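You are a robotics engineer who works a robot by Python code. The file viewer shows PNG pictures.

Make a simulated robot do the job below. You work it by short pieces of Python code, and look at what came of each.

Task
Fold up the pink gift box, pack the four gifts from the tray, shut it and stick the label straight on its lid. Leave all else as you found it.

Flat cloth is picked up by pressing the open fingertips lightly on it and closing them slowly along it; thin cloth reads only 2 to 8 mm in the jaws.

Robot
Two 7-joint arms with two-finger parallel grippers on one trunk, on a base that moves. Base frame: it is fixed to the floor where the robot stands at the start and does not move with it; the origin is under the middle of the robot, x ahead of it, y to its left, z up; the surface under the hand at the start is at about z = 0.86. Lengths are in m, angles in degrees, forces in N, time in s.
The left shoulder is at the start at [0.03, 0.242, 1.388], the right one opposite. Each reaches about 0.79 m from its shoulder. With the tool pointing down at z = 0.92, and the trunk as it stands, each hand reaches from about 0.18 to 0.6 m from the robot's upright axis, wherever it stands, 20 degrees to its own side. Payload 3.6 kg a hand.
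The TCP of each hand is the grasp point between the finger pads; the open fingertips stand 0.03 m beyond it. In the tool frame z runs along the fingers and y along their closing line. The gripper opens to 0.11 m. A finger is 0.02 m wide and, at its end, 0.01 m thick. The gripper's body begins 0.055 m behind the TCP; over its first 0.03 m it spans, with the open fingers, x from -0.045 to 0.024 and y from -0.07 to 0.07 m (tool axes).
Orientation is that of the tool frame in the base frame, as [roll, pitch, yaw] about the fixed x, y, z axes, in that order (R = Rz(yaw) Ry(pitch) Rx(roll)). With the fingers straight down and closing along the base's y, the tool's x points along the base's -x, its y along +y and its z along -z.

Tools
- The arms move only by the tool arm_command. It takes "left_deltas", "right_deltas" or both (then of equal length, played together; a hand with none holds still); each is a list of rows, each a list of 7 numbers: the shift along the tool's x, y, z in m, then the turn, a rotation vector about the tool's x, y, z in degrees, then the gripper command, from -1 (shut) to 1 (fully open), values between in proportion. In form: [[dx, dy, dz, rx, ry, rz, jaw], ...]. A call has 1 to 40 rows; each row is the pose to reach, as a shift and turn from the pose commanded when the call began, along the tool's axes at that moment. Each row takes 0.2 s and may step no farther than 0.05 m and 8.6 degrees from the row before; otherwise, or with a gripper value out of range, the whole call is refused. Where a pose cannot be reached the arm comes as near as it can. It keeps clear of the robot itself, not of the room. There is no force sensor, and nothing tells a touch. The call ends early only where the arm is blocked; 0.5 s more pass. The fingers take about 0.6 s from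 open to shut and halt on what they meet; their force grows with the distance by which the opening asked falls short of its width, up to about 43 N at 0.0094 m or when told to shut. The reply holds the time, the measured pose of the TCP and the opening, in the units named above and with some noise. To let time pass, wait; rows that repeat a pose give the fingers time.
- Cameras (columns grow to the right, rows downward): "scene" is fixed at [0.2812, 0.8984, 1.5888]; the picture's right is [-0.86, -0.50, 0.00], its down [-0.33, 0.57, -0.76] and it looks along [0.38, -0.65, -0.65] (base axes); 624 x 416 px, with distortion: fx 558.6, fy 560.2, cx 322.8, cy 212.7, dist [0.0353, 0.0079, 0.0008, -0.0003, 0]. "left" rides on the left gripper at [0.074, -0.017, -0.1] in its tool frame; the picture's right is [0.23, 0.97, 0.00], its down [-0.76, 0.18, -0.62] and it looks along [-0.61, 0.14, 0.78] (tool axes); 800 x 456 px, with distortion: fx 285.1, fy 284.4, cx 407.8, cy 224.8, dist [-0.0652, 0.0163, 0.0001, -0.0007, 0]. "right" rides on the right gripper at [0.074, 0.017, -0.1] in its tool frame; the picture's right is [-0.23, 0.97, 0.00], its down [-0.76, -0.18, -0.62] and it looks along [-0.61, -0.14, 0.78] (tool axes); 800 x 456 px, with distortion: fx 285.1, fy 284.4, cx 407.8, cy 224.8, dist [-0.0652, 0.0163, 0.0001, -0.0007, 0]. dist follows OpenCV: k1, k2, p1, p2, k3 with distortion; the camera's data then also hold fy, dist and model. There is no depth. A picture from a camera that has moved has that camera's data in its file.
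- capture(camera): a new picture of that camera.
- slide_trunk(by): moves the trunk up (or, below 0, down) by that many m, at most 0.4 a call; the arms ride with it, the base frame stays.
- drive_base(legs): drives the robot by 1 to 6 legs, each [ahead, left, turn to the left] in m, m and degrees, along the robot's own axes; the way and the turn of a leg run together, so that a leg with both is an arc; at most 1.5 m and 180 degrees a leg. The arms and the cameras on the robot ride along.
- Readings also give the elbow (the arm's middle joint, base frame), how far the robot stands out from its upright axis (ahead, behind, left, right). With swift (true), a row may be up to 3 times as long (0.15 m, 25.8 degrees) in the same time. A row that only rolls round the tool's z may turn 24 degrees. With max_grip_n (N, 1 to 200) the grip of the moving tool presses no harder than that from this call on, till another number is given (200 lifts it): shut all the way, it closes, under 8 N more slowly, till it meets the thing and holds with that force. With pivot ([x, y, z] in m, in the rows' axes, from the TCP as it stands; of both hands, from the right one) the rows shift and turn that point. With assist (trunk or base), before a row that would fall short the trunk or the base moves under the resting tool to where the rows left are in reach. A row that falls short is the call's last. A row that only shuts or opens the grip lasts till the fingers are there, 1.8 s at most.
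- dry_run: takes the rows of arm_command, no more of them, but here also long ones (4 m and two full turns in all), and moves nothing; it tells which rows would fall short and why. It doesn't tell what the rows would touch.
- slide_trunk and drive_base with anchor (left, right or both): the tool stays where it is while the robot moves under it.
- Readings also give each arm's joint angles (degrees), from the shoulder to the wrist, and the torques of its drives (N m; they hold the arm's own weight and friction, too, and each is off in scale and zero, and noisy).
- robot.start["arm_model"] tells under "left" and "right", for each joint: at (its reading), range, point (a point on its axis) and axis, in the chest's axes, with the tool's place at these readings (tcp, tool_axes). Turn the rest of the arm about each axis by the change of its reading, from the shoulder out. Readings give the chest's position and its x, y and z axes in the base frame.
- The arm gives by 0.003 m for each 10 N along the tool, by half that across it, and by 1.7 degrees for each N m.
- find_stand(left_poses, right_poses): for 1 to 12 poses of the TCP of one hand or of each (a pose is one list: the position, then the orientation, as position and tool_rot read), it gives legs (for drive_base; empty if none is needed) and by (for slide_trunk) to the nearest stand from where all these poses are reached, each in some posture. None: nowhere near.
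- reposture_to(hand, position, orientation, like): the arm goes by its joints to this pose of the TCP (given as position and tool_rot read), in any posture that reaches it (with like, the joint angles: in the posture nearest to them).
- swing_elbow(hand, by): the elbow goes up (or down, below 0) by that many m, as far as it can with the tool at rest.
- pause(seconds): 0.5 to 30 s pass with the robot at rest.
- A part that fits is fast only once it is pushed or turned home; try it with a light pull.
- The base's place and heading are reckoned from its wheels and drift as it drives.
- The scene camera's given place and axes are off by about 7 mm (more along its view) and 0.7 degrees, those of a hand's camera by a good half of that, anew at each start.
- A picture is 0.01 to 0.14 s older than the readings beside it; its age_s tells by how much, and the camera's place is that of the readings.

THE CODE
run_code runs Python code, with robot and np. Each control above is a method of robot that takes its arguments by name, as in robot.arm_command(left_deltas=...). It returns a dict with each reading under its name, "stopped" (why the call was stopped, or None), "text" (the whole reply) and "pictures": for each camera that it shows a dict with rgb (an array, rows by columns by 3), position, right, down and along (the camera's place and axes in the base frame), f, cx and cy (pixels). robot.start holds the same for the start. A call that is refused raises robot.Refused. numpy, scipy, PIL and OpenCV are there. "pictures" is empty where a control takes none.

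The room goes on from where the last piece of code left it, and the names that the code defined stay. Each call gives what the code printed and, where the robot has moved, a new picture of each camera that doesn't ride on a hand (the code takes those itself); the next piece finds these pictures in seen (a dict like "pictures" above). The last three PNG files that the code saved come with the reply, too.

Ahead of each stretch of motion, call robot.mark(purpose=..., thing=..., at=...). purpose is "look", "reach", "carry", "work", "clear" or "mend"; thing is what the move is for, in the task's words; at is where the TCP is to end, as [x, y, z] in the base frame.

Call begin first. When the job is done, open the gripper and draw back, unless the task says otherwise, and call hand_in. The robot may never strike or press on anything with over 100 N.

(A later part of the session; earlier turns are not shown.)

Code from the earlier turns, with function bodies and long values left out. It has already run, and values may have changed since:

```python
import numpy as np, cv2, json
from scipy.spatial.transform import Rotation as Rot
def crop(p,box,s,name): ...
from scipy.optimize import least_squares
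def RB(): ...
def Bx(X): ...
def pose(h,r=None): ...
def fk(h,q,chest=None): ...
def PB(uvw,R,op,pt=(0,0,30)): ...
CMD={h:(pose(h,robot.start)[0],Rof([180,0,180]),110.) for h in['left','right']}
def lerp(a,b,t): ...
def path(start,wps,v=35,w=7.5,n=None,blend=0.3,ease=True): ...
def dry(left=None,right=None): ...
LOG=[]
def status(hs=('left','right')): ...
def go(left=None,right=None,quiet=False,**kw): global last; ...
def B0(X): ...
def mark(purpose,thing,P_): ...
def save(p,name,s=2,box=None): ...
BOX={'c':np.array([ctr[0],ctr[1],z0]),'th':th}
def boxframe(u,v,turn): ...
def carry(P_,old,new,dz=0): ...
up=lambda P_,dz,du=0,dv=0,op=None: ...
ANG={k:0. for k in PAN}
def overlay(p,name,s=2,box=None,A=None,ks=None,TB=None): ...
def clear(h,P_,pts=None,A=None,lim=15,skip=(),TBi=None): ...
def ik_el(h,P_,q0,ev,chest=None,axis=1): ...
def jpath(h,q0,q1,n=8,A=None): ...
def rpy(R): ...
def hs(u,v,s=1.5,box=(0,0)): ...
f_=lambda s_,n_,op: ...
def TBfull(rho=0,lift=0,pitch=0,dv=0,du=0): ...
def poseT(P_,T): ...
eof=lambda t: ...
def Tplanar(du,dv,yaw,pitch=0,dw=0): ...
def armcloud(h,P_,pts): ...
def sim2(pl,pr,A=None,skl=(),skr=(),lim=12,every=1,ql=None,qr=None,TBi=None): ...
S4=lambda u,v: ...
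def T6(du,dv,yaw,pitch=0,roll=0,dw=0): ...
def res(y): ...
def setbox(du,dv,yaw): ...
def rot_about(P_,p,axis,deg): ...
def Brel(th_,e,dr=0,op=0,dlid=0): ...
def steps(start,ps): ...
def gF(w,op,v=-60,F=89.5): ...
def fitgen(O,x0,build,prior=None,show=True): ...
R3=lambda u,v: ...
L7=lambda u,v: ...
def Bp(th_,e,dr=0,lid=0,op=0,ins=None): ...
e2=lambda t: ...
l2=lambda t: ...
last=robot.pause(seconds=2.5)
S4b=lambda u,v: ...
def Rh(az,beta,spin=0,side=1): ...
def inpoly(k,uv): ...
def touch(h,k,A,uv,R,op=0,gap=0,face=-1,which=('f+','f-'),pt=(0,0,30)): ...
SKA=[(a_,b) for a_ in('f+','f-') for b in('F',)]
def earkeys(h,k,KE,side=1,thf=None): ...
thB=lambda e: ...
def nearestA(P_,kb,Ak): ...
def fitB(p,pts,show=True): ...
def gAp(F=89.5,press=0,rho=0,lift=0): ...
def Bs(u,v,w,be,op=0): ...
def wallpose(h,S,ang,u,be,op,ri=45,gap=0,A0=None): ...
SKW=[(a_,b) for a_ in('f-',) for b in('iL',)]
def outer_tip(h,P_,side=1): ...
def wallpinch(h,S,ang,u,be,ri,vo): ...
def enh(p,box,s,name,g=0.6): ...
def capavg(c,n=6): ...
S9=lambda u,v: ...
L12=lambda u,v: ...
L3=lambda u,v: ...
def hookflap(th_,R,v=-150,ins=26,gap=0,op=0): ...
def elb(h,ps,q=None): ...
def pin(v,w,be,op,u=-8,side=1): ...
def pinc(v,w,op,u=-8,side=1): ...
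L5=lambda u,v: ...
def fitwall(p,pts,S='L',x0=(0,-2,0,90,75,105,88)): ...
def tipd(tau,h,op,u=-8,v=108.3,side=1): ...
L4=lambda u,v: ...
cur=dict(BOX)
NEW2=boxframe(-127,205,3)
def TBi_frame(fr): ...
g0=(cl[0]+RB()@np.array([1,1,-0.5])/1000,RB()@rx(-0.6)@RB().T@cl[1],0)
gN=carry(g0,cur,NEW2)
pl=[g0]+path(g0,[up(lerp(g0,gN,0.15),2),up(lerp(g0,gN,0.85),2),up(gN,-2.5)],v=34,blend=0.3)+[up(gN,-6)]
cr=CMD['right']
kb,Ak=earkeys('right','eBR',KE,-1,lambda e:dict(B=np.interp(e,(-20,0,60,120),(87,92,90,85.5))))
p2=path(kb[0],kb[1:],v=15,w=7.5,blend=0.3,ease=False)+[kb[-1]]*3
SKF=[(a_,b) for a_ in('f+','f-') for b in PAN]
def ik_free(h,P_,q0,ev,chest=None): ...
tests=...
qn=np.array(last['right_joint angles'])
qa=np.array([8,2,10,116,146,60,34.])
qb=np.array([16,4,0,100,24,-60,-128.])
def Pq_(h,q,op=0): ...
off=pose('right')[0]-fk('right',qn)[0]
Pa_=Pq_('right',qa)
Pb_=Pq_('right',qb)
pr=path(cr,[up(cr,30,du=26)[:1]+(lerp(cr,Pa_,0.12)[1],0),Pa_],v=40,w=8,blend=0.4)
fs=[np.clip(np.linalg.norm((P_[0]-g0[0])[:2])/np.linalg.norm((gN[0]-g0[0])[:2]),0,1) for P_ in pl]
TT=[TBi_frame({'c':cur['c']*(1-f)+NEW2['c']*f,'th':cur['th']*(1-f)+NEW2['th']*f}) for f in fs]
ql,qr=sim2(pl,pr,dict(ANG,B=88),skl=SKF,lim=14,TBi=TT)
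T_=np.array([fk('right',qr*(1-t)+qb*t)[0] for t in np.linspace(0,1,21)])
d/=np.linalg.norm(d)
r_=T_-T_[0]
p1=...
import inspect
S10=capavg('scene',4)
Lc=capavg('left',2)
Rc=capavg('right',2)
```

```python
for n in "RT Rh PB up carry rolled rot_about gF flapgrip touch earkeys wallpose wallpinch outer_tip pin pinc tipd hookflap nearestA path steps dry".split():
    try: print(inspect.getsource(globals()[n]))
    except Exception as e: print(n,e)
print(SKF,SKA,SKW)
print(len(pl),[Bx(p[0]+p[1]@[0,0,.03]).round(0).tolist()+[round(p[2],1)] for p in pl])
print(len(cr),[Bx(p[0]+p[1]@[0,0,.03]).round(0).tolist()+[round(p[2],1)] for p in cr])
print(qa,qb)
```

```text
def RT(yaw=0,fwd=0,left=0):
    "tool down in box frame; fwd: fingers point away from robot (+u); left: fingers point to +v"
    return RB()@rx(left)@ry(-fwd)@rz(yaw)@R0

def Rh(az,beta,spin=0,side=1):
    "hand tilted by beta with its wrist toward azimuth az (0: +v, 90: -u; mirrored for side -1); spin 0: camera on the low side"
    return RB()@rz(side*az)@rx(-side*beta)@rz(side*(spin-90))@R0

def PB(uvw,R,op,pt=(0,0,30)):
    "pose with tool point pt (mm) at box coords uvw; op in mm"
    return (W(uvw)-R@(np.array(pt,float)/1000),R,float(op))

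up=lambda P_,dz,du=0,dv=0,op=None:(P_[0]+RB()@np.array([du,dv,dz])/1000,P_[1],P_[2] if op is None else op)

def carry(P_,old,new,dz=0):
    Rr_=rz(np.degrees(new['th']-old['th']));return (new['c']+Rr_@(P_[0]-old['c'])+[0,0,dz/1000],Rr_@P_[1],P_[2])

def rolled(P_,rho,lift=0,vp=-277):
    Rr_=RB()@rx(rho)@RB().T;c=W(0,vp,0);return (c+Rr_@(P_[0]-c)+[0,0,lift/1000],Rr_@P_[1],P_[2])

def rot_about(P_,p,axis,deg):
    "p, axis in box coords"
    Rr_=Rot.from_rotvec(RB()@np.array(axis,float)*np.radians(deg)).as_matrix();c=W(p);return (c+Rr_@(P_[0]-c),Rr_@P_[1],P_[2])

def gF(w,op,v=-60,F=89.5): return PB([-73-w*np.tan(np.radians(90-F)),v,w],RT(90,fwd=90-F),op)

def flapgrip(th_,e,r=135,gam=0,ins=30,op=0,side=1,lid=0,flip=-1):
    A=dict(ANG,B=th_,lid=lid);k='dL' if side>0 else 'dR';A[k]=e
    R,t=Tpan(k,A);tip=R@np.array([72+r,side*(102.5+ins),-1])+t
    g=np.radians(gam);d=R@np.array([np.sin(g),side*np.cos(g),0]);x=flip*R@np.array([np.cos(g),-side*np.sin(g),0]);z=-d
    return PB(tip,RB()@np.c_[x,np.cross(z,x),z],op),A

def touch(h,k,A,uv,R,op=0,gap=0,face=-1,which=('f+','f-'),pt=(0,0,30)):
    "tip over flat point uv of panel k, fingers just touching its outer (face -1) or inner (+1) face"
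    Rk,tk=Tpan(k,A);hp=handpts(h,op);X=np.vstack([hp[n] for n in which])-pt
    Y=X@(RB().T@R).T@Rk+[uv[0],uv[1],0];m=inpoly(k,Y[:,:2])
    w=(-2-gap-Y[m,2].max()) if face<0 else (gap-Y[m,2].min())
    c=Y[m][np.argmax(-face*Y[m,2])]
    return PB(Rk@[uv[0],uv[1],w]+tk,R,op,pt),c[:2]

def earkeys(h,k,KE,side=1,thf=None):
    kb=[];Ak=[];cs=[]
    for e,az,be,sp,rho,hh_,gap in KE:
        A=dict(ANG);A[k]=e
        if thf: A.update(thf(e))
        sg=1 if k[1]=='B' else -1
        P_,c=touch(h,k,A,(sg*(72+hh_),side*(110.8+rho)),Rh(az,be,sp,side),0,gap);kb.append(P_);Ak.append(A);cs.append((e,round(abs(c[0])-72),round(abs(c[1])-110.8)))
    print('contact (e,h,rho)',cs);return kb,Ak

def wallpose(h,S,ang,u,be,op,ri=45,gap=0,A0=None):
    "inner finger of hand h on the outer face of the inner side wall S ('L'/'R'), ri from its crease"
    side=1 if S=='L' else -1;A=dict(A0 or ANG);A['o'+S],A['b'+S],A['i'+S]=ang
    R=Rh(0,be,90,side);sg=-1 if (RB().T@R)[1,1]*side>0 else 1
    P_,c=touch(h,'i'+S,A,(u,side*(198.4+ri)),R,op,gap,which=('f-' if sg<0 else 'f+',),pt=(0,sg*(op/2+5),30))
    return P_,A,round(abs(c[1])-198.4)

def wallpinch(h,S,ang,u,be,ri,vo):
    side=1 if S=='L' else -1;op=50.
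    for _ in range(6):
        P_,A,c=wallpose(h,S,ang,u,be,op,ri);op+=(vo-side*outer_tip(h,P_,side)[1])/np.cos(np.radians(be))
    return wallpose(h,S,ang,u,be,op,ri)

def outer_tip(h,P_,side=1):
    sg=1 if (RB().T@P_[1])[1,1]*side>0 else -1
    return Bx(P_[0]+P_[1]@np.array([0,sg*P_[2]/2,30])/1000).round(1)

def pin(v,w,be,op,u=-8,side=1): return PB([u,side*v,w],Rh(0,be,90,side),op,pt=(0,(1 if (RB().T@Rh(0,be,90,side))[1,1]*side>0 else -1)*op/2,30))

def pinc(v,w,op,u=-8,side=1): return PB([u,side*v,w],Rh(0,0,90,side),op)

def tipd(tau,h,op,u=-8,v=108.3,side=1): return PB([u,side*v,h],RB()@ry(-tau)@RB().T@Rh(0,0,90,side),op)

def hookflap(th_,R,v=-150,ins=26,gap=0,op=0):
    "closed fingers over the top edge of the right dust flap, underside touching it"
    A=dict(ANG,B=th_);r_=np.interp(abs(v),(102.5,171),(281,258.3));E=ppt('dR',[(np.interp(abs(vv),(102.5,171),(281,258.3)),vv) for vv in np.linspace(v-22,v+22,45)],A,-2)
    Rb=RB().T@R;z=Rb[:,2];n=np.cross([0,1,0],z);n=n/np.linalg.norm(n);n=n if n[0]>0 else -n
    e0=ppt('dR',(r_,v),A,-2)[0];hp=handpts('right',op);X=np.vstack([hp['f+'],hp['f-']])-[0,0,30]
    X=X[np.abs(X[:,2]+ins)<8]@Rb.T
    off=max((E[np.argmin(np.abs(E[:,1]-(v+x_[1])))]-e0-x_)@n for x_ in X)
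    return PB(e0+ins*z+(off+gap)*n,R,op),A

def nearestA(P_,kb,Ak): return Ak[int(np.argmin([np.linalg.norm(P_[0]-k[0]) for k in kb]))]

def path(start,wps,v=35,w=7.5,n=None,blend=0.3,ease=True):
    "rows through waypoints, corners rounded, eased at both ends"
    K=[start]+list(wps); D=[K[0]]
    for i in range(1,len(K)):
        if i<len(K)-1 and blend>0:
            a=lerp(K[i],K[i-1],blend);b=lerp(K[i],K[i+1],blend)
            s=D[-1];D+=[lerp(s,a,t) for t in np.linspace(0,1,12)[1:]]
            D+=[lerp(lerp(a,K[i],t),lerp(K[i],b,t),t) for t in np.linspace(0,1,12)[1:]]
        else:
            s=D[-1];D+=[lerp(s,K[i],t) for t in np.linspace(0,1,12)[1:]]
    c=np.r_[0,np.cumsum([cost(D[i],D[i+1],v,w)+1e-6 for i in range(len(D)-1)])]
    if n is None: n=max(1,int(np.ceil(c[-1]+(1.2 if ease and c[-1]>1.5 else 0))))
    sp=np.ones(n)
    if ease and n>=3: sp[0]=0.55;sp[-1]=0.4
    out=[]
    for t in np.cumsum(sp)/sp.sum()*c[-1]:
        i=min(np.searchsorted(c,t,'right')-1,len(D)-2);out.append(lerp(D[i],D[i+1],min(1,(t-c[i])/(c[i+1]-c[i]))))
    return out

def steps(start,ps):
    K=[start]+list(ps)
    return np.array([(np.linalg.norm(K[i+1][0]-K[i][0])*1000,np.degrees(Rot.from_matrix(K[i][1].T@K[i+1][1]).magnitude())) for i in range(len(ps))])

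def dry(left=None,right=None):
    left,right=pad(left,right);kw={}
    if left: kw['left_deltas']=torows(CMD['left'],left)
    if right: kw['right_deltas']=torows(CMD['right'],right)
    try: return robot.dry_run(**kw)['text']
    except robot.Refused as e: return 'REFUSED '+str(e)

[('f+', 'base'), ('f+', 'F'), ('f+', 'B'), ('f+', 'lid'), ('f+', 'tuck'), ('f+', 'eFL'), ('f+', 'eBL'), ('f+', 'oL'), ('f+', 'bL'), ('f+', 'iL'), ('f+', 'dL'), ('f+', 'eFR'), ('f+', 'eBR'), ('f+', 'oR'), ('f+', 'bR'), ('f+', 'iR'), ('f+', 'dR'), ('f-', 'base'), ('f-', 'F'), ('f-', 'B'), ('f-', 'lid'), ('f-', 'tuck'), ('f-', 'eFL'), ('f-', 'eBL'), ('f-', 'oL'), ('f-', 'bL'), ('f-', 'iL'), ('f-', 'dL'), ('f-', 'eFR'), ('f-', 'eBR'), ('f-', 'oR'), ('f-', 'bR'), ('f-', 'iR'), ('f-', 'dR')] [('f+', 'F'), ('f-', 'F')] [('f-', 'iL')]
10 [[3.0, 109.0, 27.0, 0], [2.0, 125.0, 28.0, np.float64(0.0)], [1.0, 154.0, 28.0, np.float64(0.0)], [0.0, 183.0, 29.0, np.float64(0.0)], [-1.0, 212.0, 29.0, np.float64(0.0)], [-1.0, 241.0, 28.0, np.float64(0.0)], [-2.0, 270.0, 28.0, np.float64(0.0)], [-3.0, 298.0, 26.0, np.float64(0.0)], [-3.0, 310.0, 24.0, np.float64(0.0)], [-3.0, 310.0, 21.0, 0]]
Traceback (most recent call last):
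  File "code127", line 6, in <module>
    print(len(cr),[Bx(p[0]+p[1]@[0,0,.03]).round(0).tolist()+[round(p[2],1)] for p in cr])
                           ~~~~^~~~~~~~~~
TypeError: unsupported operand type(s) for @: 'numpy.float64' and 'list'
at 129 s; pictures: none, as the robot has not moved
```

```python
cur=dict(BOX)
BOX.update(NEW2)
try:
    print('kb',[Bx(p[0]+p[1]@[0,0,.03]).round(0).tolist() for p in kb])
    print('p2',len(p2),[Bx(p[0]+p[1]@[0,0,.03]).round(0).tolist() for p in p2])
    print(qa,qb)
    for i,P_ in enumerate(kb):
        for ev in(-170,-130,-90,-50):
            q,e,pts=ik_el('right',P_,[16,4,0,100,24,-100,-128],ev)
            print(i,ev,q.round(0),round(e,1),B0(pts[3]).round(0),B0(pts[5]).round(0),clear('right',P_,pts,Ak[i],20,SKF))
finally:
    BOX.update(cur)
```

```text
kb [[111.0, -147.0, 19.0], [89.0, -156.0, 20.0], [76.0, -159.0, 20.0], [63.0, -159.0, 20.0], [47.0, -153.0, 20.0], [33.0, -139.0, 21.0], [25.0, -121.0, 22.0], [26.0, -100.0, 24.0], [37.0, -78.0, 23.0], [52.0, -67.0, 22.0]]
p2 19 [[99.0, -152.0, 20.0], [88.0, -157.0, 20.0], [78.0, -159.0, 20.0], [70.0, -159.0, 20.0], [62.0, -158.0, 20.0], [55.0, -155.0, 20.0], [47.0, -152.0, 20.0], [40.0, -146.0, 20.0], [34.0, -140.0, 20.0], [30.0, -133.0, 21.0], [27.0, -124.0, 22.0], [25.0, -114.0, 23.0], [26.0, -100.0, 24.0], [32.0, -88.0, 23.0], [40.0, -76.0, 23.0], [52.0, -67.0, 22.0], [52.0, -67.0, 22.0], [52.0, -67.0, 22.0], [52.0, -67.0, 22.0]]
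[  8.   2.  10. 116. 146.  60.  34.] [  16.    4.    0.  100.   24.  -60. -128.]
0 -170 [ 56.  16. -90.  38. 144. -82. -73.] 0.0 [-159. -143.  345.] [ 67. -62. 182.] {'f+:table': 15, 'f-:table': 12, 'body:dR': 12}
0 -130 [ 45.  13. -54.  38. 116. -96. -64.] 0.0 [-182. -130.  313.] [ 67. -62. 182.] {'f+:table': 15, 'f-:table': 12, 'body:dR': 12}
0 -90 [  38.    3.  -14.   38.   86. -114.  -61.] 0.0 [-200.  -90.  291.] [ 67. -62. 182.] {'f+:table': 15, 'f-:table': 12, 'body:dR': 12}
0 -50 [  38.   -8.   17.   38.   59. -123.  -65.] 0.0 [-200.  -50.  293.] [ 67. -62. 182.] {'f+:table': 15, 'f-:table': 12, 'body:dR': 12}
1 -170 [ 32.  20. -41.  60. 106. -95. -52.] 0.0 [-237. -170.  277.] [ 23. -84. 184.] {'f+:table': 16, 'f-:table': 14, 'body:dR': 17}
1 -130 [  26.   10.  -19.   60.   94. -109.  -50.] 0.0 [-253. -130.  256.] [ 23. -84. 184.] {'f+:table': 16, 'f-:table': 14, 'body:dR': 17}
1 -90 [  25.    2.   -2.   60.   83. -120.  -51.] 0.0 [-259.  -90.  249.] [ 23. -84. 184.] {'f+:table': 16, 'f-:table': 14, 'body:dR': 17}
1 -50 [  26.   -7.   14.   60.   70. -129.  -54.] 0.0 [-256.  -50.  253.] [ 23. -84. 184.] {'f+:table': 16, 'f-:table': 14, 'body:dR': 17}
2 -170 [ 19.  19. -26.  73.  95. -94. -44.] 0.0 [-292. -170.  247.] [-20. -95. 184.] {'f+:table': 16, 'f-:table': 14, 'body:dR': 19}
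2 -130 [  16.   10.  -12.   73.   88. -106.  -44.] 0.0 [-303. -130.  233.] [-20. -95. 184.] {'f+:table': 16, 'f-:table': 14, 'body:dR': 19}
2 -90 [  15.    1.    1.   73.   81. -116.  -45.] 0.0 [-306.  -90.  229.] [-20. -95. 184.] {'f+:table': 16, 'f-:table': 14, 'body:dR': 19}
2 -50 [  16.   -7.   13.   73.   73. -124.  -48.] 0.0 [-302.  -50.  232.] [-20. -95. 184.] {'f+:table': 16, 'f-:table': 14, 'body:dR': 19}
3 -170 [  9.  18. -20.  84.  86. -88. -36.] 0.0 [-340. -170.  232.] [-64. -97. 183.] {'f+:table': 15, 'f-:table': 14}
3 -130 [  7.   9.  -9.  84.  82. -98. -37.] 0.0 [-349. -130.  221.] [-64. -97. 183.] {'f+:table': 15, 'f-:table': 14}
3 -90 [   7.    1.    1.   84.   77. -107.  -39.] 0.0 [-351.  -90.  217.] [-64. -97. 183.] {'f+:table': 15, 'f-:table': 14}
3 -50 [   8.   -7.   11.   84.   72. -115.  -42.] 0.0 [-347.  -50.  219.] [-64. -97. 183.] {'f+:table': 15, 'f-:table': 14}
4 -170 [  1.  18. -20.  95.  73. -79. -21.] 0.0 [-382. -170.  225.] [-110.  -78.  191.] {'f+:table': 16, 'f-:table': 14}
4 -130 [ -1.  10. -10.  95.  70. -88. -25.] 0.0 [-394. -130.  215.] [-110.  -78.  191.] {'f+:table': 16, 'f-:table': 14}
4 -90 [ -2.   1.  -2.  95.  68. -96. -29.] 0.0 [-398.  -90.  212.] [-110.  -78.  191.] {'f+:table': 16, 'f-:table': 14}
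4 -50 [  -2.   -7.    6.   95.   64. -102.  -33.] 0.0 [-397.  -50.  213.] [-110.  -78.  191.] {'f+:table': 16, 'f-:table': 14}
5 -170 [ -2.  18. -25. 103.  57. -76.   3.] 0.0 [-402. -170.  224.] [-143.  -42.  203.] {'f+:table': 17, 'f-:table': 15}
5 -130 [ -5.  10. -17. 103.  56. -82.  -3.] 0.0 [-418. -130.  215.] [-143.  -42.  203.] {'f+:table': 17, 'f-:table': 15}
5 -90 [ -7.   2.  -9. 103.  54. -88.  -9.] 0.0 [-428.  -90.  212.] [-143.  -42.  203.] {'f+:table': 17, 'f-:table': 15}
5 -50 [ -8.  -6.  -2. 103.  52. -93. -15.] 0.0 [-432.  -50.  214.] [-143.  -42.  203.] {'f+:table': 17, 'f-:table': 15}
6 -170 [  1.  19. -35. 106.  47. -80.  34.] 0.0 [-388. -170.  224.] [-154.    0.  216.] {'f-:table': 18}
6 -130 [ -4.  11. -25. 106.  46. -85.  26.] 0.0 [-412. -130.  215.] [-154.    0.  216.] {'f-:table': 18}
6 -90 [ -7.   3. -18. 106.  44. -89.  18.] 0.0 [-429.  -90.  212.] [-154.    0.  216.] {'f-:table': 18}
6 -50 [ -9.  -5. -11. 106.  41. -92.  10.] 0.0 [-439.  -50.  215.] [-154.    0.  216.] {'f-:table': 18}
7 -170 [  7.  20. -44. 105.  44. -83.  56.] 0.0 [-359. -170.  228.] [-153.   33.  223.] {'f-:table': 20}
7 -130 [  0.  12. -33. 105.  42. -87.  46.] 0.0 [-392. -130.  215.] [-153.   33.  223.] {'f-:table': 20}
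7 -90 [ -4.   3. -25. 105.  39. -90.  37.] 0.0 [-415.  -90.  212.] [-153.   33.  223.] {'f-:table': 20}
7 -50 [ -8.  -5. -18. 105.  35. -92.  29.] 0.0 [-430.  -50.  214.] [-153.   33.  223.] {'f-:table': 20}
8 -170 [ 15.  21. -54. 102.  42. -80.  72.] 0.0 [-323. -170.  236.] [-149.   61.  222.] {'f-:table': 19}
8 -130 [  5.  12. -41. 102.  38. -85.  60.] 0.0 [-367. -130.  218.] [-149.   61.  222.] {'f-:table': 19}
8 -90 [ -1.   4. -31. 102.  35. -88.  50.] 0.0 [-396.  -90.  212.] [-149.   61.  222.] {'f-:table': 19}
8 -50 [ -5.  -4. -23. 102.  31. -89.  40.] 0.0 [-417.  -50.  213.] [-149.   61.  222.] {'f-:table': 19}
9 -170 [ 22.  21. -63.  99.  39. -77.  83.] 0.0 [-292. -170.  247.] [-144.   77.  219.] {'f-:table': 17, 'body:lid': 17, 'body:dR': 12, 'cam:F': 12, 'cam:eFR': 19}
9 -130 [  9.  12. -46.  99.  35. -82.  68.] 0.0 [-346. -130.  221.] [-144.   77.  219.] {'f-:table': 17, 'body:lid': 17, 'body:dR': 12, 'cam:F': 12, 'cam:eFR': 19}
9 -90 [  2.   4. -35.  99.  31. -84.  57.] 0.0 [-380.  -90.  213.] [-144.   77.  219.] {'f-:table': 17, 'body:lid': 17, 'body:dR': 12, 'cam:F': 12, 'cam:eFR': 19}
9 -50 [ -2.  -4. -26.  99.  27. -85.  47.] 0.0 [-404.  -50.  213.] [-144.   77.  219.] {'f-:table': 17, 'body:lid': 17, 'body:dR': 12, 'cam:F': 12, 'cam:eFR': 19}
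at 129 s; pictures: none, as the robot has not moved
```

```python
def jeval(h,q0,q1,n=15,A=None):
    T=[];cl={}
    for t_ in np.linspace(0,1,n):
        t,R,pts,ax=fk(h,np.array(q0,float)*(1-t_)+np.array(q1,float)*t_);T.append(t)
        for k,v in clear(h,(t,R,0),pts,A,lim=70).items(): cl[k]=min(cl.get(k,999),v)
    T=np.array(T);d=T[-1]-T[0];s=np.clip((T-T[0])@d/(d@d),0,1)
    return round(np.linalg.norm(T-T[0]-s[:,None]*d,axis=1).max(),3),round(min(T[0,2],T[-1,2])-T[:,2].min(),3),cl
BOX.update(NEW2)
try:
    ST=up(kb[0],60,du=15,dv=-25)
    qs,e,pts=ik_el('right',ST,[38,3,-14,38,86,-114,-61],-100);print(qs.round(0),e,B0(pts[3]).round(0))
    for q0_ in ([4,1.6,12.5,124,147,120,38],[12,0,0,112,147,100,30],[12,0,0,112,147,60,30],[16,2,-5,104,135,60,20],[16,2,-5,104,125,40,0],[20,2,-8,95,120,30,-10]):
        print(q0_,jeval('right',q0_,qs))
        t,R,pts,ax=fk('right',np.array(q0_,float));print('   tip',B0(t+R@[0,0,.03]).round(0),'z',(RB().T@R)[:,2].round(2),'x',(RB().T@R)[:,0].round(2))
    for t_ in np.linspace(0,1,11):
        q=np.array([4,1.6,12.5,124,147,120,38])*(1-t_)+qs*t_
        t,R,pts,ax=fk('right',q);print(q.round(0),'tip',B0(t+R@[0,0,.03]).round(0),'z',(RB().T@R)[:,2].round(2),'x',(RB().T@R)[:,0].round(2),B0(pts[5]).round(0))
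finally:
    BOX.update(cur)
```

```text
[  38.    4.   -7.   51.   94. -133.  -44.] 3.520872582419023e-13 [-202. -100.  290.]
[4, 1.6, 12.5, 124, 147, 120, 38] (np.float64(0.276), np.float64(0.0), {'cam:wall': -1, 'body:wall': 12, 'f+:wall': 23, 'f-:wall': 31, 'wrist:wall': 68, 'cam:dR': 46, 'body:dR': 29, 'body:lid': 67, 'f+:B': 68, 'f+:eBR': 26, 'f+:dR': 45, 'f-:eBR': 31, 'f-:dR': 53})
   tip [ -13. -146.  173.] z [ 0.5  -0.01 -0.86] x [-0.02 -1.    0.  ]
[12, 0, 0, 112, 147, 100, 30] (np.float64(0.221), np.float64(0.0), {'cam:lid': 70, 'cam:dR': 43, 'body:lid': 64, 'body:dR': 27, 'body:tuck': 68, 'f+:B': 68, 'f+:eBR': 26, 'f+:dR': 45, 'f-:eBR': 31, 'f-:dR': 53})
   tip [ 75. -90. 183.] z [ 0.63 -0.07 -0.77] x [ 0.32 -0.89  0.34]
[12, 0, 0, 112, 147, 60, 30] (np.float64(0.187), np.float64(0.0), {'cam:tuck': 59, 'cam:lid': 68, 'cam:dR': 35, 'body:lid': 66, 'body:tuck': 65, 'body:dR': 25, 'f+:eBR': 26, 'f+:dR': 45, 'f+:B': 68, 'f-:eBR': 31, 'f-:dR': 53})
   tip [ 140. -131.  288.] z [ 0.92 -0.27 -0.3 ] x [ 0.09 -0.57  0.82]
[16, 2, -5, 104, 135, 60, 20] (np.float64(0.185), np.float64(0.0), {'cam:tuck': 68, 'cam:lid': 67, 'cam:dR': 39, 'body:lid': 67, 'body:tuck': 66, 'body:dR': 25, 'f+:eBR': 26, 'f+:dR': 45, 'f+:B': 68, 'f-:eBR': 31, 'f-:dR': 53})
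   tip [ 162. -135.  278.] z [ 0.88 -0.37 -0.29] x [ 0.22 -0.21  0.95]
[16, 2, -5, 104, 125, 40, 0] (np.float64(0.167), np.float64(0.0), {'cam:tuck': 68, 'cam:dR': 41, 'body:tuck': 63, 'body:lid': 64, 'body:dR': 23, 'f+:eBR': 26, 'f+:dR': 45, 'f-:eBR': 31, 'f+:B': 68, 'f-:dR': 53})
   tip [ 172. -135.  353.] z [ 0.93 -0.37  0.06] x [0.14 0.5  0.86]
[20, 2, -8, 95, 120, 30, -10] (np.float64(0.147), np.float64(0.0), {'cam:tuck': 69, 'cam:dR': 45, 'body:lid': 61, 'body:tuck': 63, 'body:dR': 22, 'f+:lid': 70, 'f+:eBR': 26, 'f+:dR': 45, 'f-:eBR': 31, 'f+:B': 68, 'f-:dR': 53})
   tip [204. -97. 353.] z [ 0.95 -0.27  0.13] x [0.14 0.8  0.59]
[  4.   2.  12. 124. 147. 120.  38.] tip [ -13. -146.  173.] z [ 0.5  -0.01 -0.86] x [-0.02 -1.    0.  ] [-124. -149.  363.]
[  7.   2.  11. 117. 142.  95.  30.] tip [  46. -209.  192.] z [ 0.62 -0.33 -0.71] x [ 0.11 -0.86  0.49] [ -94. -143.  349.]
[ 11.   2.   9. 109. 136.  69.  22.] tip [ 101. -242.  239.] z [ 0.74 -0.52 -0.43] x [ 0.18 -0.47  0.87] [ -67. -137.  334.]
[ 14.   2.   7. 102. 131.  44.  13.] tip [ 151. -235.  297.] z [ 0.84 -0.52 -0.11] x [0.18 0.09 0.98] [ -41. -129.  321.]
[ 17.   3.   5.  95. 126.  19.   5.] tip [ 190. -185.  346.] z [ 0.92 -0.34  0.17] x [0.08 0.62 0.78] [ -17. -121.  308.]
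[ 21.   3.   3.  87. 121.  -7.  -3.] tip [ 213. -103.  368.] z [ 0.94 -0.    0.33] x [-0.11  0.94  0.33] [   5. -113.  295.]
[ 24.   3.   1.  80. 115. -32. -11.] tip [212. -10. 351.] z [0.87 0.39 0.31] x [-0.34  0.92 -0.2 ] [  25. -105.  283.]
[ 27.   3.  -1.  73. 110. -57. -20.] tip [183.  69. 298.] z [0.68 0.73 0.12] x [-0.5   0.57 -0.65] [ 43. -98. 272.]
[ 31.   3.  -3.  65. 105. -82. -28.] tip [132. 111. 220.] z [ 0.38  0.9  -0.19] x [-0.51  0.04 -0.86] [ 59. -92. 261.]
[  34.    4.   -5.   58.  100. -108.  -36.] tip [ 68. 101. 139.] z [ 0.03  0.86 -0.51] x [-0.33 -0.47 -0.82] [ 72. -88. 251.]
[  38.    4.   -7.   51.   94. -133.  -44.] tip [ 7. 40. 79.] z [-0.31  0.59 -0.74] x [ 0.03 -0.78 -0.63] [ 83. -86. 242.]
at 129 s; pictures: none, as the robot has not moved
```

```python
BOX.update(NEW2)
try:
    qa=np.array([12,-1,0,112,147,60,30.])
    for j5,j6,j7,j1,j4 in ((50,-80,-100,28,75),(60,-90,-85,28,72),(70,-100,-70,32,64),(80,-115,-58,35,58),(60,-110,-75,32,64)):
        q=np.array([j1,4,-7,j4,j5,j6,j7],float)
        t,R,pts,ax=fk('right',q);print(q,'tip',B0(t+R@[0,0,.03]).round(0),'z',(RB().T@R)[:,2].round(2),'x',(RB().T@R)[:,0].round(2),'rot to ST',round(np.degrees(Rot.from_matrix(R.T@ST[1]).magnitude())),jeval('right',qa,q))
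    print('ST tip',B0(ST[0]+ST[1]@[0,0,.03]).round(0),(RB().T@ST[1]).round(2))
    # outward ear sweep, dry clearance
finally:
    BOX.update(cur)
P0=CMD['right'];P1=up(P0,32,du=26);PA=Pq_('right',qa)
pr=path(P0,[P1],n=2,ease=False)
qm=np.array([8,-1,4,119,150,96,34.]);PM=Pq_('right',qm)
pr+=path(P1,[PM,PA],v=35,w=8.0,blend=0.45)
print(len(pr),steps(P0,pr).max(0))
plx=[CMD['left'][:2]+(0.,)]
print([Bx(p[0]+p[1]@[0,0,.03]).round(0).tolist() for p in pr])
```

```text
[  28.    4.   -7.   75.   50.  -80. -100.] tip [153.   9. 113.] z [ 0.52  0.35 -0.78] x [ 0.55 -0.83 -0.  ] rot to ST 65 (np.float64(0.15), np.float64(0.0), {'body:dR': 69})
[ 28.   4.  -7.  72.  60. -90. -85.] tip [115.  27.  89.] z [ 0.35  0.45 -0.82] x [ 0.44 -0.85 -0.28] rot to ST 47 (np.float64(0.155), np.float64(0.0), {'body:dR': 48})
[  32.    4.   -7.   64.   70. -100.  -70.] tip [92. 39. 79.] z [ 0.16  0.53 -0.83] x [ 0.25 -0.84 -0.49] rot to ST 31 (np.float64(0.163), np.float64(0.0), {'cam:dR': 64, 'body:dR': 43})
[  35.    4.   -7.   58.   80. -115.  -58.] tip [55. 39. 76.] z [-0.06  0.57 -0.82] x [ 0.13 -0.81 -0.57] rot to ST 16 (np.float64(0.174), np.float64(0.0), {'cam:dR': 51, 'body:dR': 32, 'body:lid': 70, 'f+:eBR': 66})
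[  32.    4.   -7.   64.   60. -110.  -75.] tip [ 70. -14.  52.] z [ 0.05  0.3  -0.95] x [ 0.4  -0.88 -0.26] rot to ST 35 (np.float64(0.175), np.float64(0.0), {'cam:dR': 60, 'body:dR': 44, 'f+:table': 50, 'f-:table': 52})
ST tip [ 7. 40. 79.] [[ 0.03 -0.95 -0.31]
 [-0.78 -0.22  0.59]
 [-0.63  0.23 -0.74]]
12 [20.61552813  7.29957901]
[[115.0, -154.0, 189.0], [128.0, -154.0, 205.0], [135.0, -149.0, 205.0], [149.0, -139.0, 205.0], [162.0, -130.0, 206.0], [177.0, -125.0, 212.0], [191.0, -124.0, 222.0], [206.0, -126.0, 235.0], [221.0, -129.0, 250.0], [235.0, -132.0, 265.0], [249.0, -135.0, 281.0], [255.0, -136.0, 287.0]]
at 129 s; pictures: none, as the robot has not moved
```

```python
print(Bx(g0[0]+g0[1]@[0,0,.03]).round(1),g0[2],Bx(gN[0]+gN[1]@[0,0,.03]).round(1),gN[2])
plL=[g0,g0]+pl
print(len(plL),steps(CMD['left'],plL).max(0))
print(dry(plL,pr))
Ti=[TBi_frame(boxframe(-118.4+(-127+118.4)*f,3.9+(205-3.9)*f,1.52+1.48*f)) for f in np.clip([(Bx(p[0]+p[1]@[0,0,.03])[1]-109)/201 for p in plL],0,1)]
sim2(plL,pr,None,SKF,SKF,25,1,TBi=Ti)
```

```text
[  2.6 108.6  26.5] 0 [ -3.5 309.9  26.5] 0
12 [29.02326661  0.6       ]
every row is in reach
 0 |L [  3 109  27] e0 dq1 m18j2 el351 {} |R [ 115 -154  189] e0 dq5 m19j5 el-110 {'body:tuck': 13, 'cam:wall': 24} hh165
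 1 |L [  3 109  27] e0 dq0 m18j2 el351 {} |R [ 128 -154  205] e0 dq4 m20j5 el-121 {'body:tuck': 16, 'cam:wall': 24} hh167
 2 |L [  3 109  27] e0 dq0 m18j2 el351 {} |R [ 135 -149  205] e0 dq5 m20j5 el-112 {'body:tuck': 8} hh162
 3 |L [  2 125  28] e0 dq3 m21j2 el364 {} |R [ 149 -139  205] e0 dq9 m18j5 el-98 {'body:tuck': 10} hh163
 4 |L [  1 154  28] e0 dq5 m25j2 el388 {} |R [ 162 -130  206] e0 dq9 m17j5 el-88 {} hh178
 5 |L [  0 183  29] e0 dq5 m29j2 el412 {} |R [ 177 -125  212] e0 dq8 m16j5 el-83 {} hh197
 6 |L [ -1 212  29] e0 dq4 m34j2 el436 {} |R [ 191 -124  222] e0 dq7 m16j5 el-81 {} hh218
 7 |L [ -1 241  28] e0 dq4 m38j2 el460 {} |R [ 206 -126  235] e0 dq7 m16j5 el-82 {} hh241
 8 |L [ -2 270  28] e0 dq4 m40j4 el483 {} |R [ 221 -129  250] e0 dq7 m17j5 el-84 {} hh266
 9 |L [ -3 298  26] e0 dq4 m38j4 el506 {} |R [ 235 -132  265] e0 dq7 m17j5 el-88 {} hh293
10 |L [ -3 310  24] e0 dq2 m37j4 el515 {} |R [ 249 -135  281] e0 dq7 m18j5 el-93 {} hh305
11 |L [ -3 310  21] e0 dq1 m38j4 el514 {'f+:table': 22, 'f-:table': 23, 'body:bL': 24} |R [ 255 -136  287] e0 dq3 m18j5 el-95 {} hh306
at 129 s; pictures: scene
```

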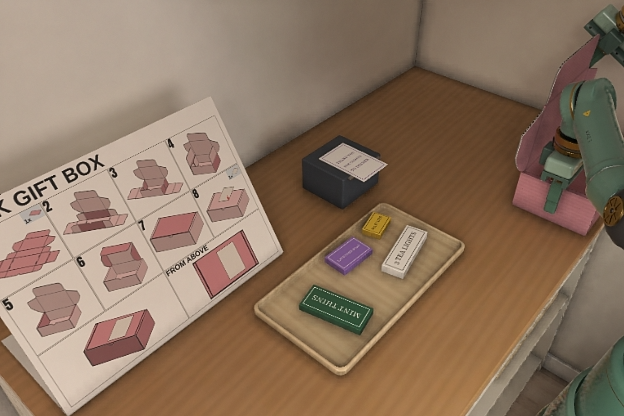

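```python
fs=[0,0.08,0.22,0.37,0.51,0.66,0.80,0.93,0.99,1.0];dz=[0.5,1.5,2,2,2,2,1.5,0,-2.5,-5.5]
plL=[g0,g0]+[carry(g0,cur,boxframe(-118.4-8.6*min(1,f*1.8),3.9+201.1*f,1.52+1.48*min(1,f*1.3)),z) for f,z in zip(fs,dz)]
prR=path(P0,[P1],n=4,ease=False)+pr[2:]
print(steps(CMD['left'],plL).max(0),steps(CMD['right'],prR).max(0))
mark('carry','pink gift box',plL[-1])
go(plL,prR)
BOX.update(NEW2)
S11=capavg('scene',4);Lc=capavg('left',2);Rc=capavg('right',2)
overlay(S11,'s.png',3,(330,60,624,330));overlay(Lc,'l.png',1.5);overlay(Rc,'r.png',1.5)
```

```text
[30.29430343  0.6       ] [18.74901878  7.29957901]
left: tip [ -6.5 310.6  25.8] err(mm,box) [-2.9  0.4  4.8] rot err [0.5  0.11 0.09] open 8.8/0.0 elbow0 [-340.  515.  242.]
   q [11.2, 25.0, -43.1, 107.0, 65.0, -118.3, 88.7] tq [4.82, 4.75, 3.08, 3.13, -0.67, 0.18, -0.31]
right: tip [ 252.9 -133.1  285. ] err(mm,box) [-2.   2.9 -2.3] rot err [ 0.13 -0.04  0.6 ] open 0.0/0.0 elbow0 [-323.  -98.  224.]
   q [11.9, 3.2, -3.5, 112.0, 146.3, 61.4, 35.1] tq [8.48, 0.51, 1.04, 6.14, -0.19, -0.81, -0.01]
at 133 s; pictures: scene, s.png, l.png, r.png
```

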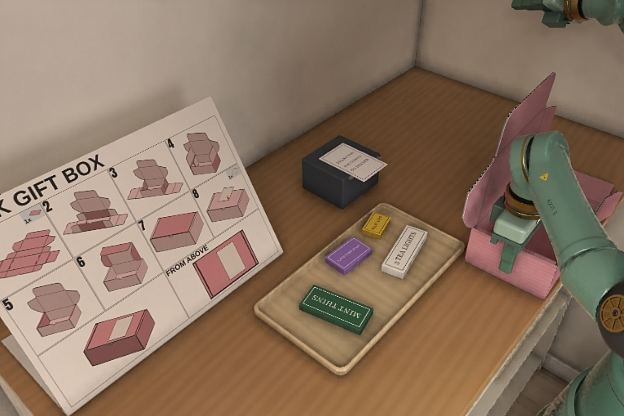

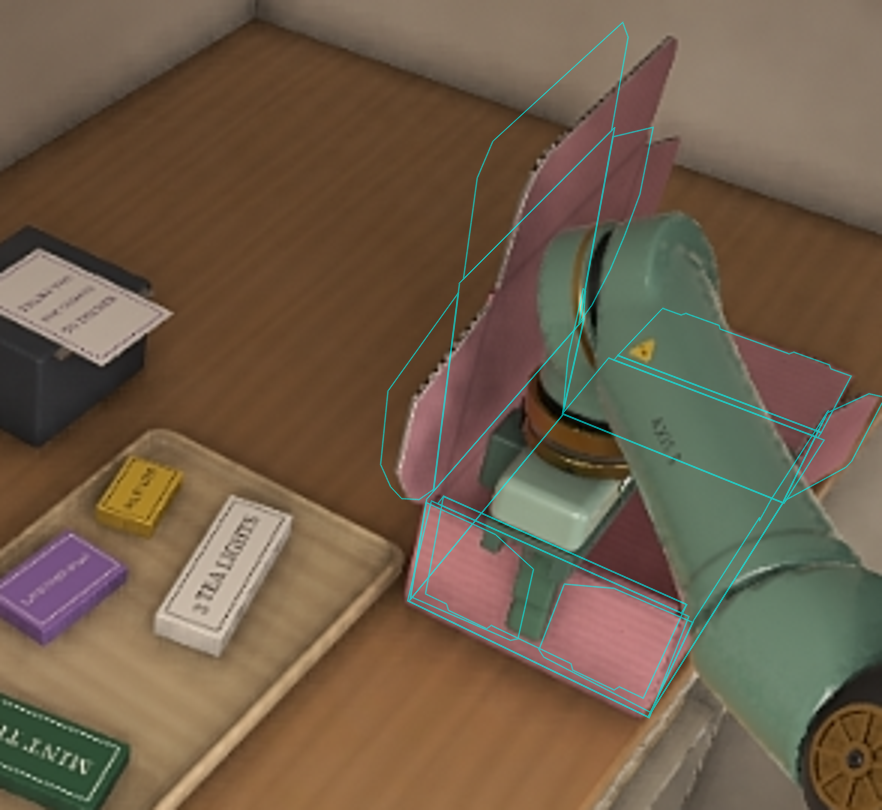

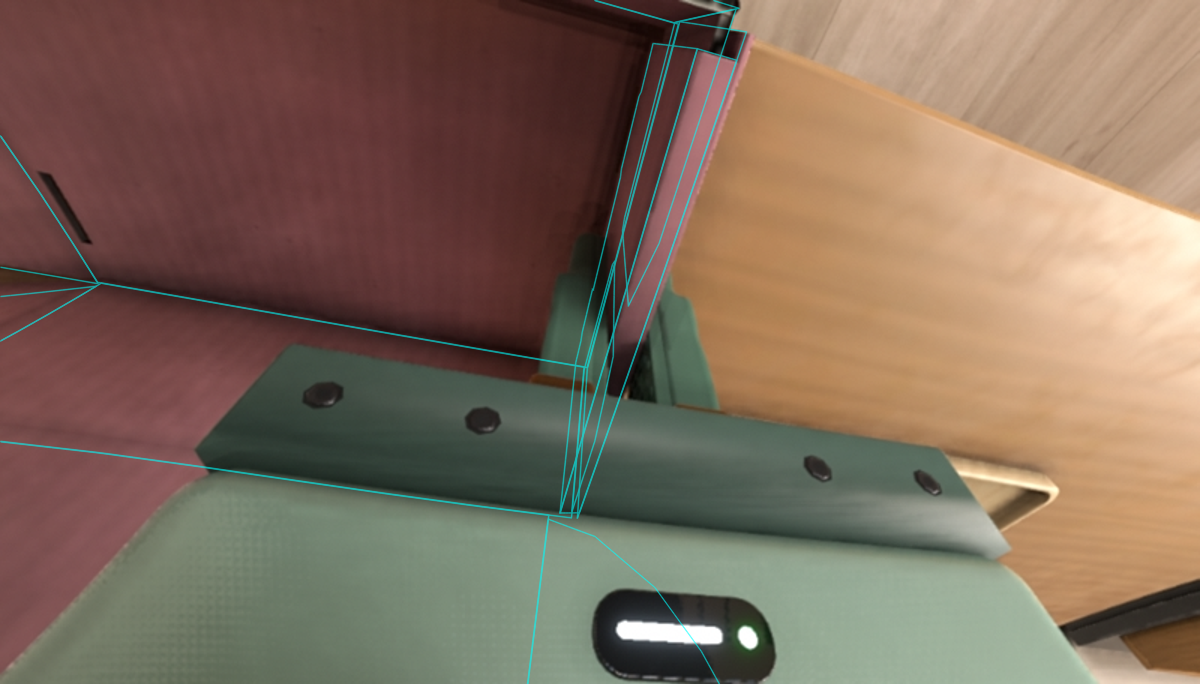

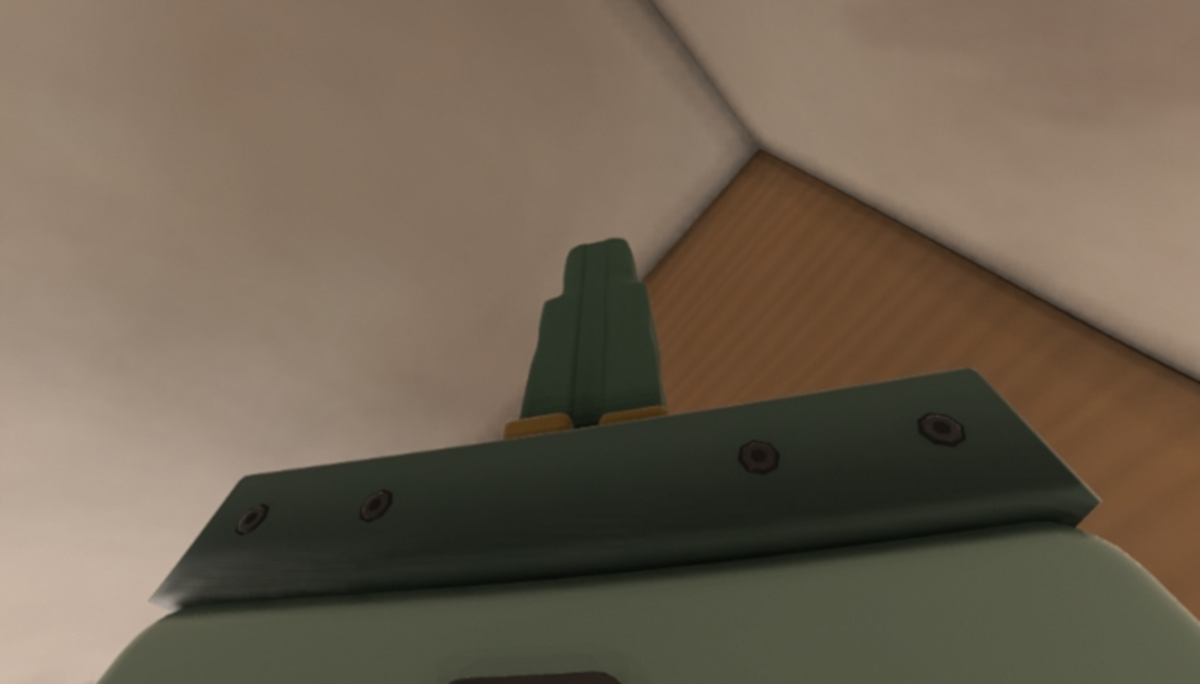

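```python
crop(S11,(440,60,624,320),5,'s.png');enh(Lc,(0,0,520,260),2.5,'l.png',0.6)
```

```text
at 133 s; pictures: s.png, l.png
```

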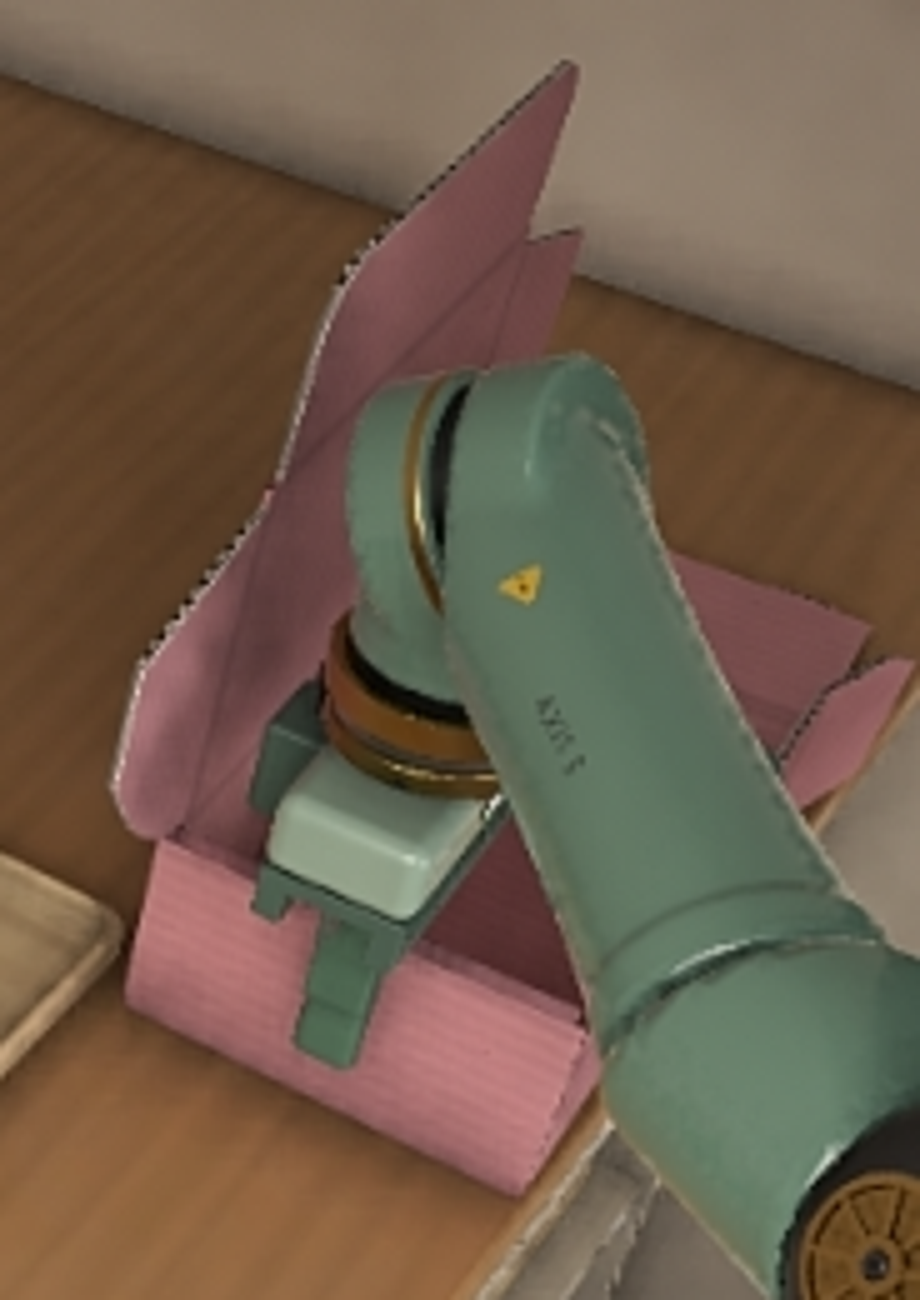

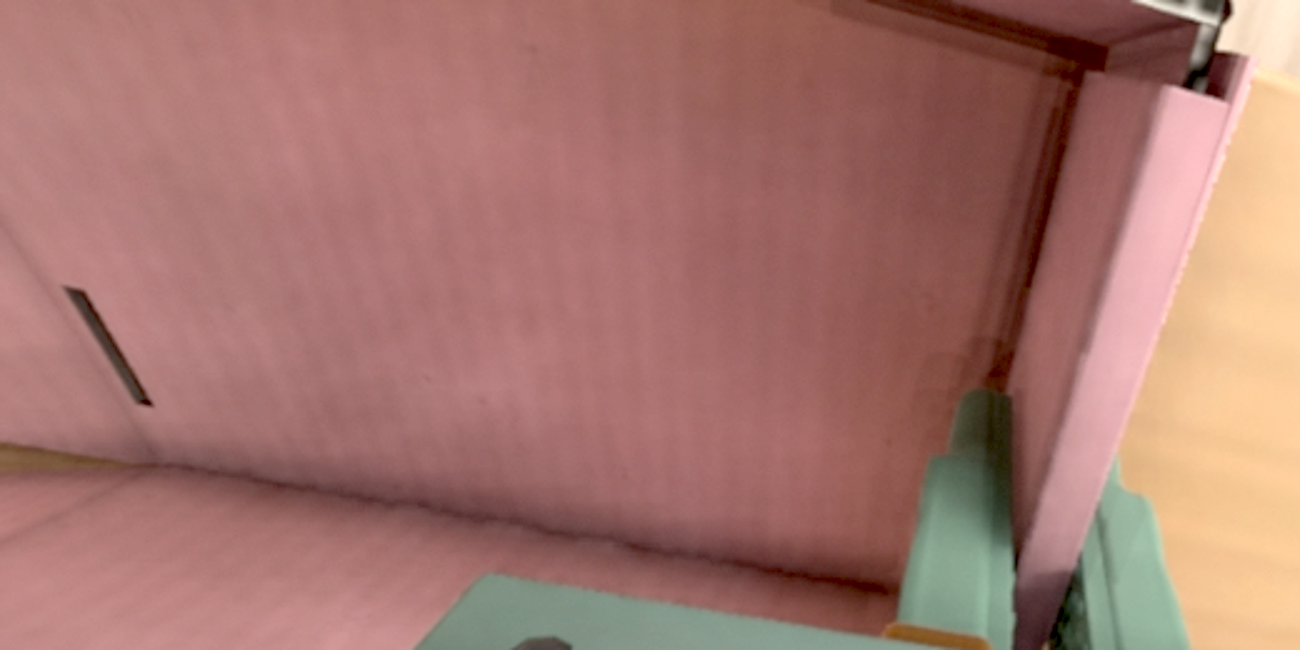

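```python
b=(440,60);z=lambda u,v:hs(u,v,5,b)
O=[(S11,'tuck',(287,-98),z(527,238)),(S11,'dR',(258.3,-171),z(582,231)),(S11,'tuck',(287,98),z(280,483)),(S11,'dL',(258.3,171),z(143,668)),(S11,'iR',(-65.5,-273.5),z(870,626)),
(S11,'oL',(72.7,112.5,-2),z(126,998)),(S11,'oL',(-72.7,112.5,-2),z(520,1195)),(S11,'eFR',(-131.3,-176.8),z(912,660)),(S11,'tuck',(359,-83),z(566,63)),
(Lc,'base',(72,-112.3),hs(160,465,2.5)),(Lc,'bL',(-68.8,198.4,-2),hs(1168,87,2.5)),(Lc,'oL',(-72.7,191.6,-2),hs(1252,57,2.5))]
x=fitgen(O,[0,0,0,91,-20,87.5],lambda x:(dict(ANG,B=x[3],eFR=x[4],F=x[5]),T6(*x[:3])),lambda x:[(x[5]-87.5)*0.3])
```

```text
[ -0.1  -0.6  -0.2  92.2 -14.2  86.8] res [-0.4 -1.2  0.7 -1.3  0.2  0.1  0.8  0.1  0.2  0.1  0.2  0.9  1.8  0.7
  0.6 -1.   0.1 -1.6 -0.7  1.4 -2.1 -1.   2.6  1.5 -0.2]
at 133 s; pictures: none, as the robot has not moved
```

```python
setbox(-0.1,-0.6,-0.2);ANG.update(B=90.5,lid=-0.5,F=87,eFR=-16)
qn=np.array(last['right_joint angles'],float)
qe=np.array([32,4,-7,64,70,-100,-70.])
print(jeval('right',qn,qe))
PE=Pq_('right',qe)
mark('reach','right back ear of the pink gift box',PE)
try:
    r=robot.reposture_to(hand='right',position=[float(x) for x in PE[0]],orientation=[float(x) for x in rpy(PE[1])],like=[float(x) for x in qe])
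    last=r;LOG.append(r['text']);print(r['stopped']);CMD['right']=(PE[0],PE[1],0.);status()
    print(r['text'][:600])
except robot.Refused as e: print('REFUSED',e)
```

```text
BOX in B0 [-127.1  204.4    0. ] 2.8
(np.float64(0.157), np.float64(0.0), {'body:dR': 51})
None
left: tip [-1.000e-01  1.105e+02  2.580e+01] err(mm,box) [-2.5  1.   4.8] rot err [ 0.5  -0.2   0.09] open 8.8/0.0 elbow0 [-342.  514.  243.]
   q [11.1, 25.1, -43.1, 107.1, 64.4, -117.9, 88.6] tq [4.47, 3.87, 2.53, 2.82, -0.11, 0.26, -0.24]
right: tip [ 209.8 -175.1   80.2] err(mm,box) [0.3 0.7 0.7] rot err [ 0.08 -0.16 -0.26] open 0.0/0.0 elbow0 [-226. -107.  271.]
   q [32.0, 5.1, -8.9, 64.3, 71.3, -98.8, -69.4] tq [12.88, -0.14, 1.31, 6.34, 0.42, 0.27, 0.0]
time_s: 136.9
left_position: [0.3409, 0.1511, 0.9191]
left_tool_rot: [-179.9, 0.2, 172.3]
left_opening: 0.0088
left_joint angles: [11.1, 25.1, -43.1, 107.1, 64.4, -117.9, 88.6]
left_joint torques: [4.47, 3.87, 2.53, 2.82, -0.11, 0.26, -0.24]
left_elbow: [0.1719, 0.3853, 1.1063]
right_position: [0.5032, -0.1756, 0.9684]
right_tool_rot: [-162.0, 29.4, -81.4]
right_opening: 0.0
right_joint angles: [32.0, 5.1, -8.9, 64.3, 71.3, -98.8, -69.4]
right_joint torques: [12.88, -0.14, 1.31, 6.34, 0.42, 0.27, 0.0]
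right_elbow: [0.1721, -0.2463, 1.1343]
trunk travel left (down, up): [-0.502, 0.261]
robot x,
at 137 s; pictures: scene
```

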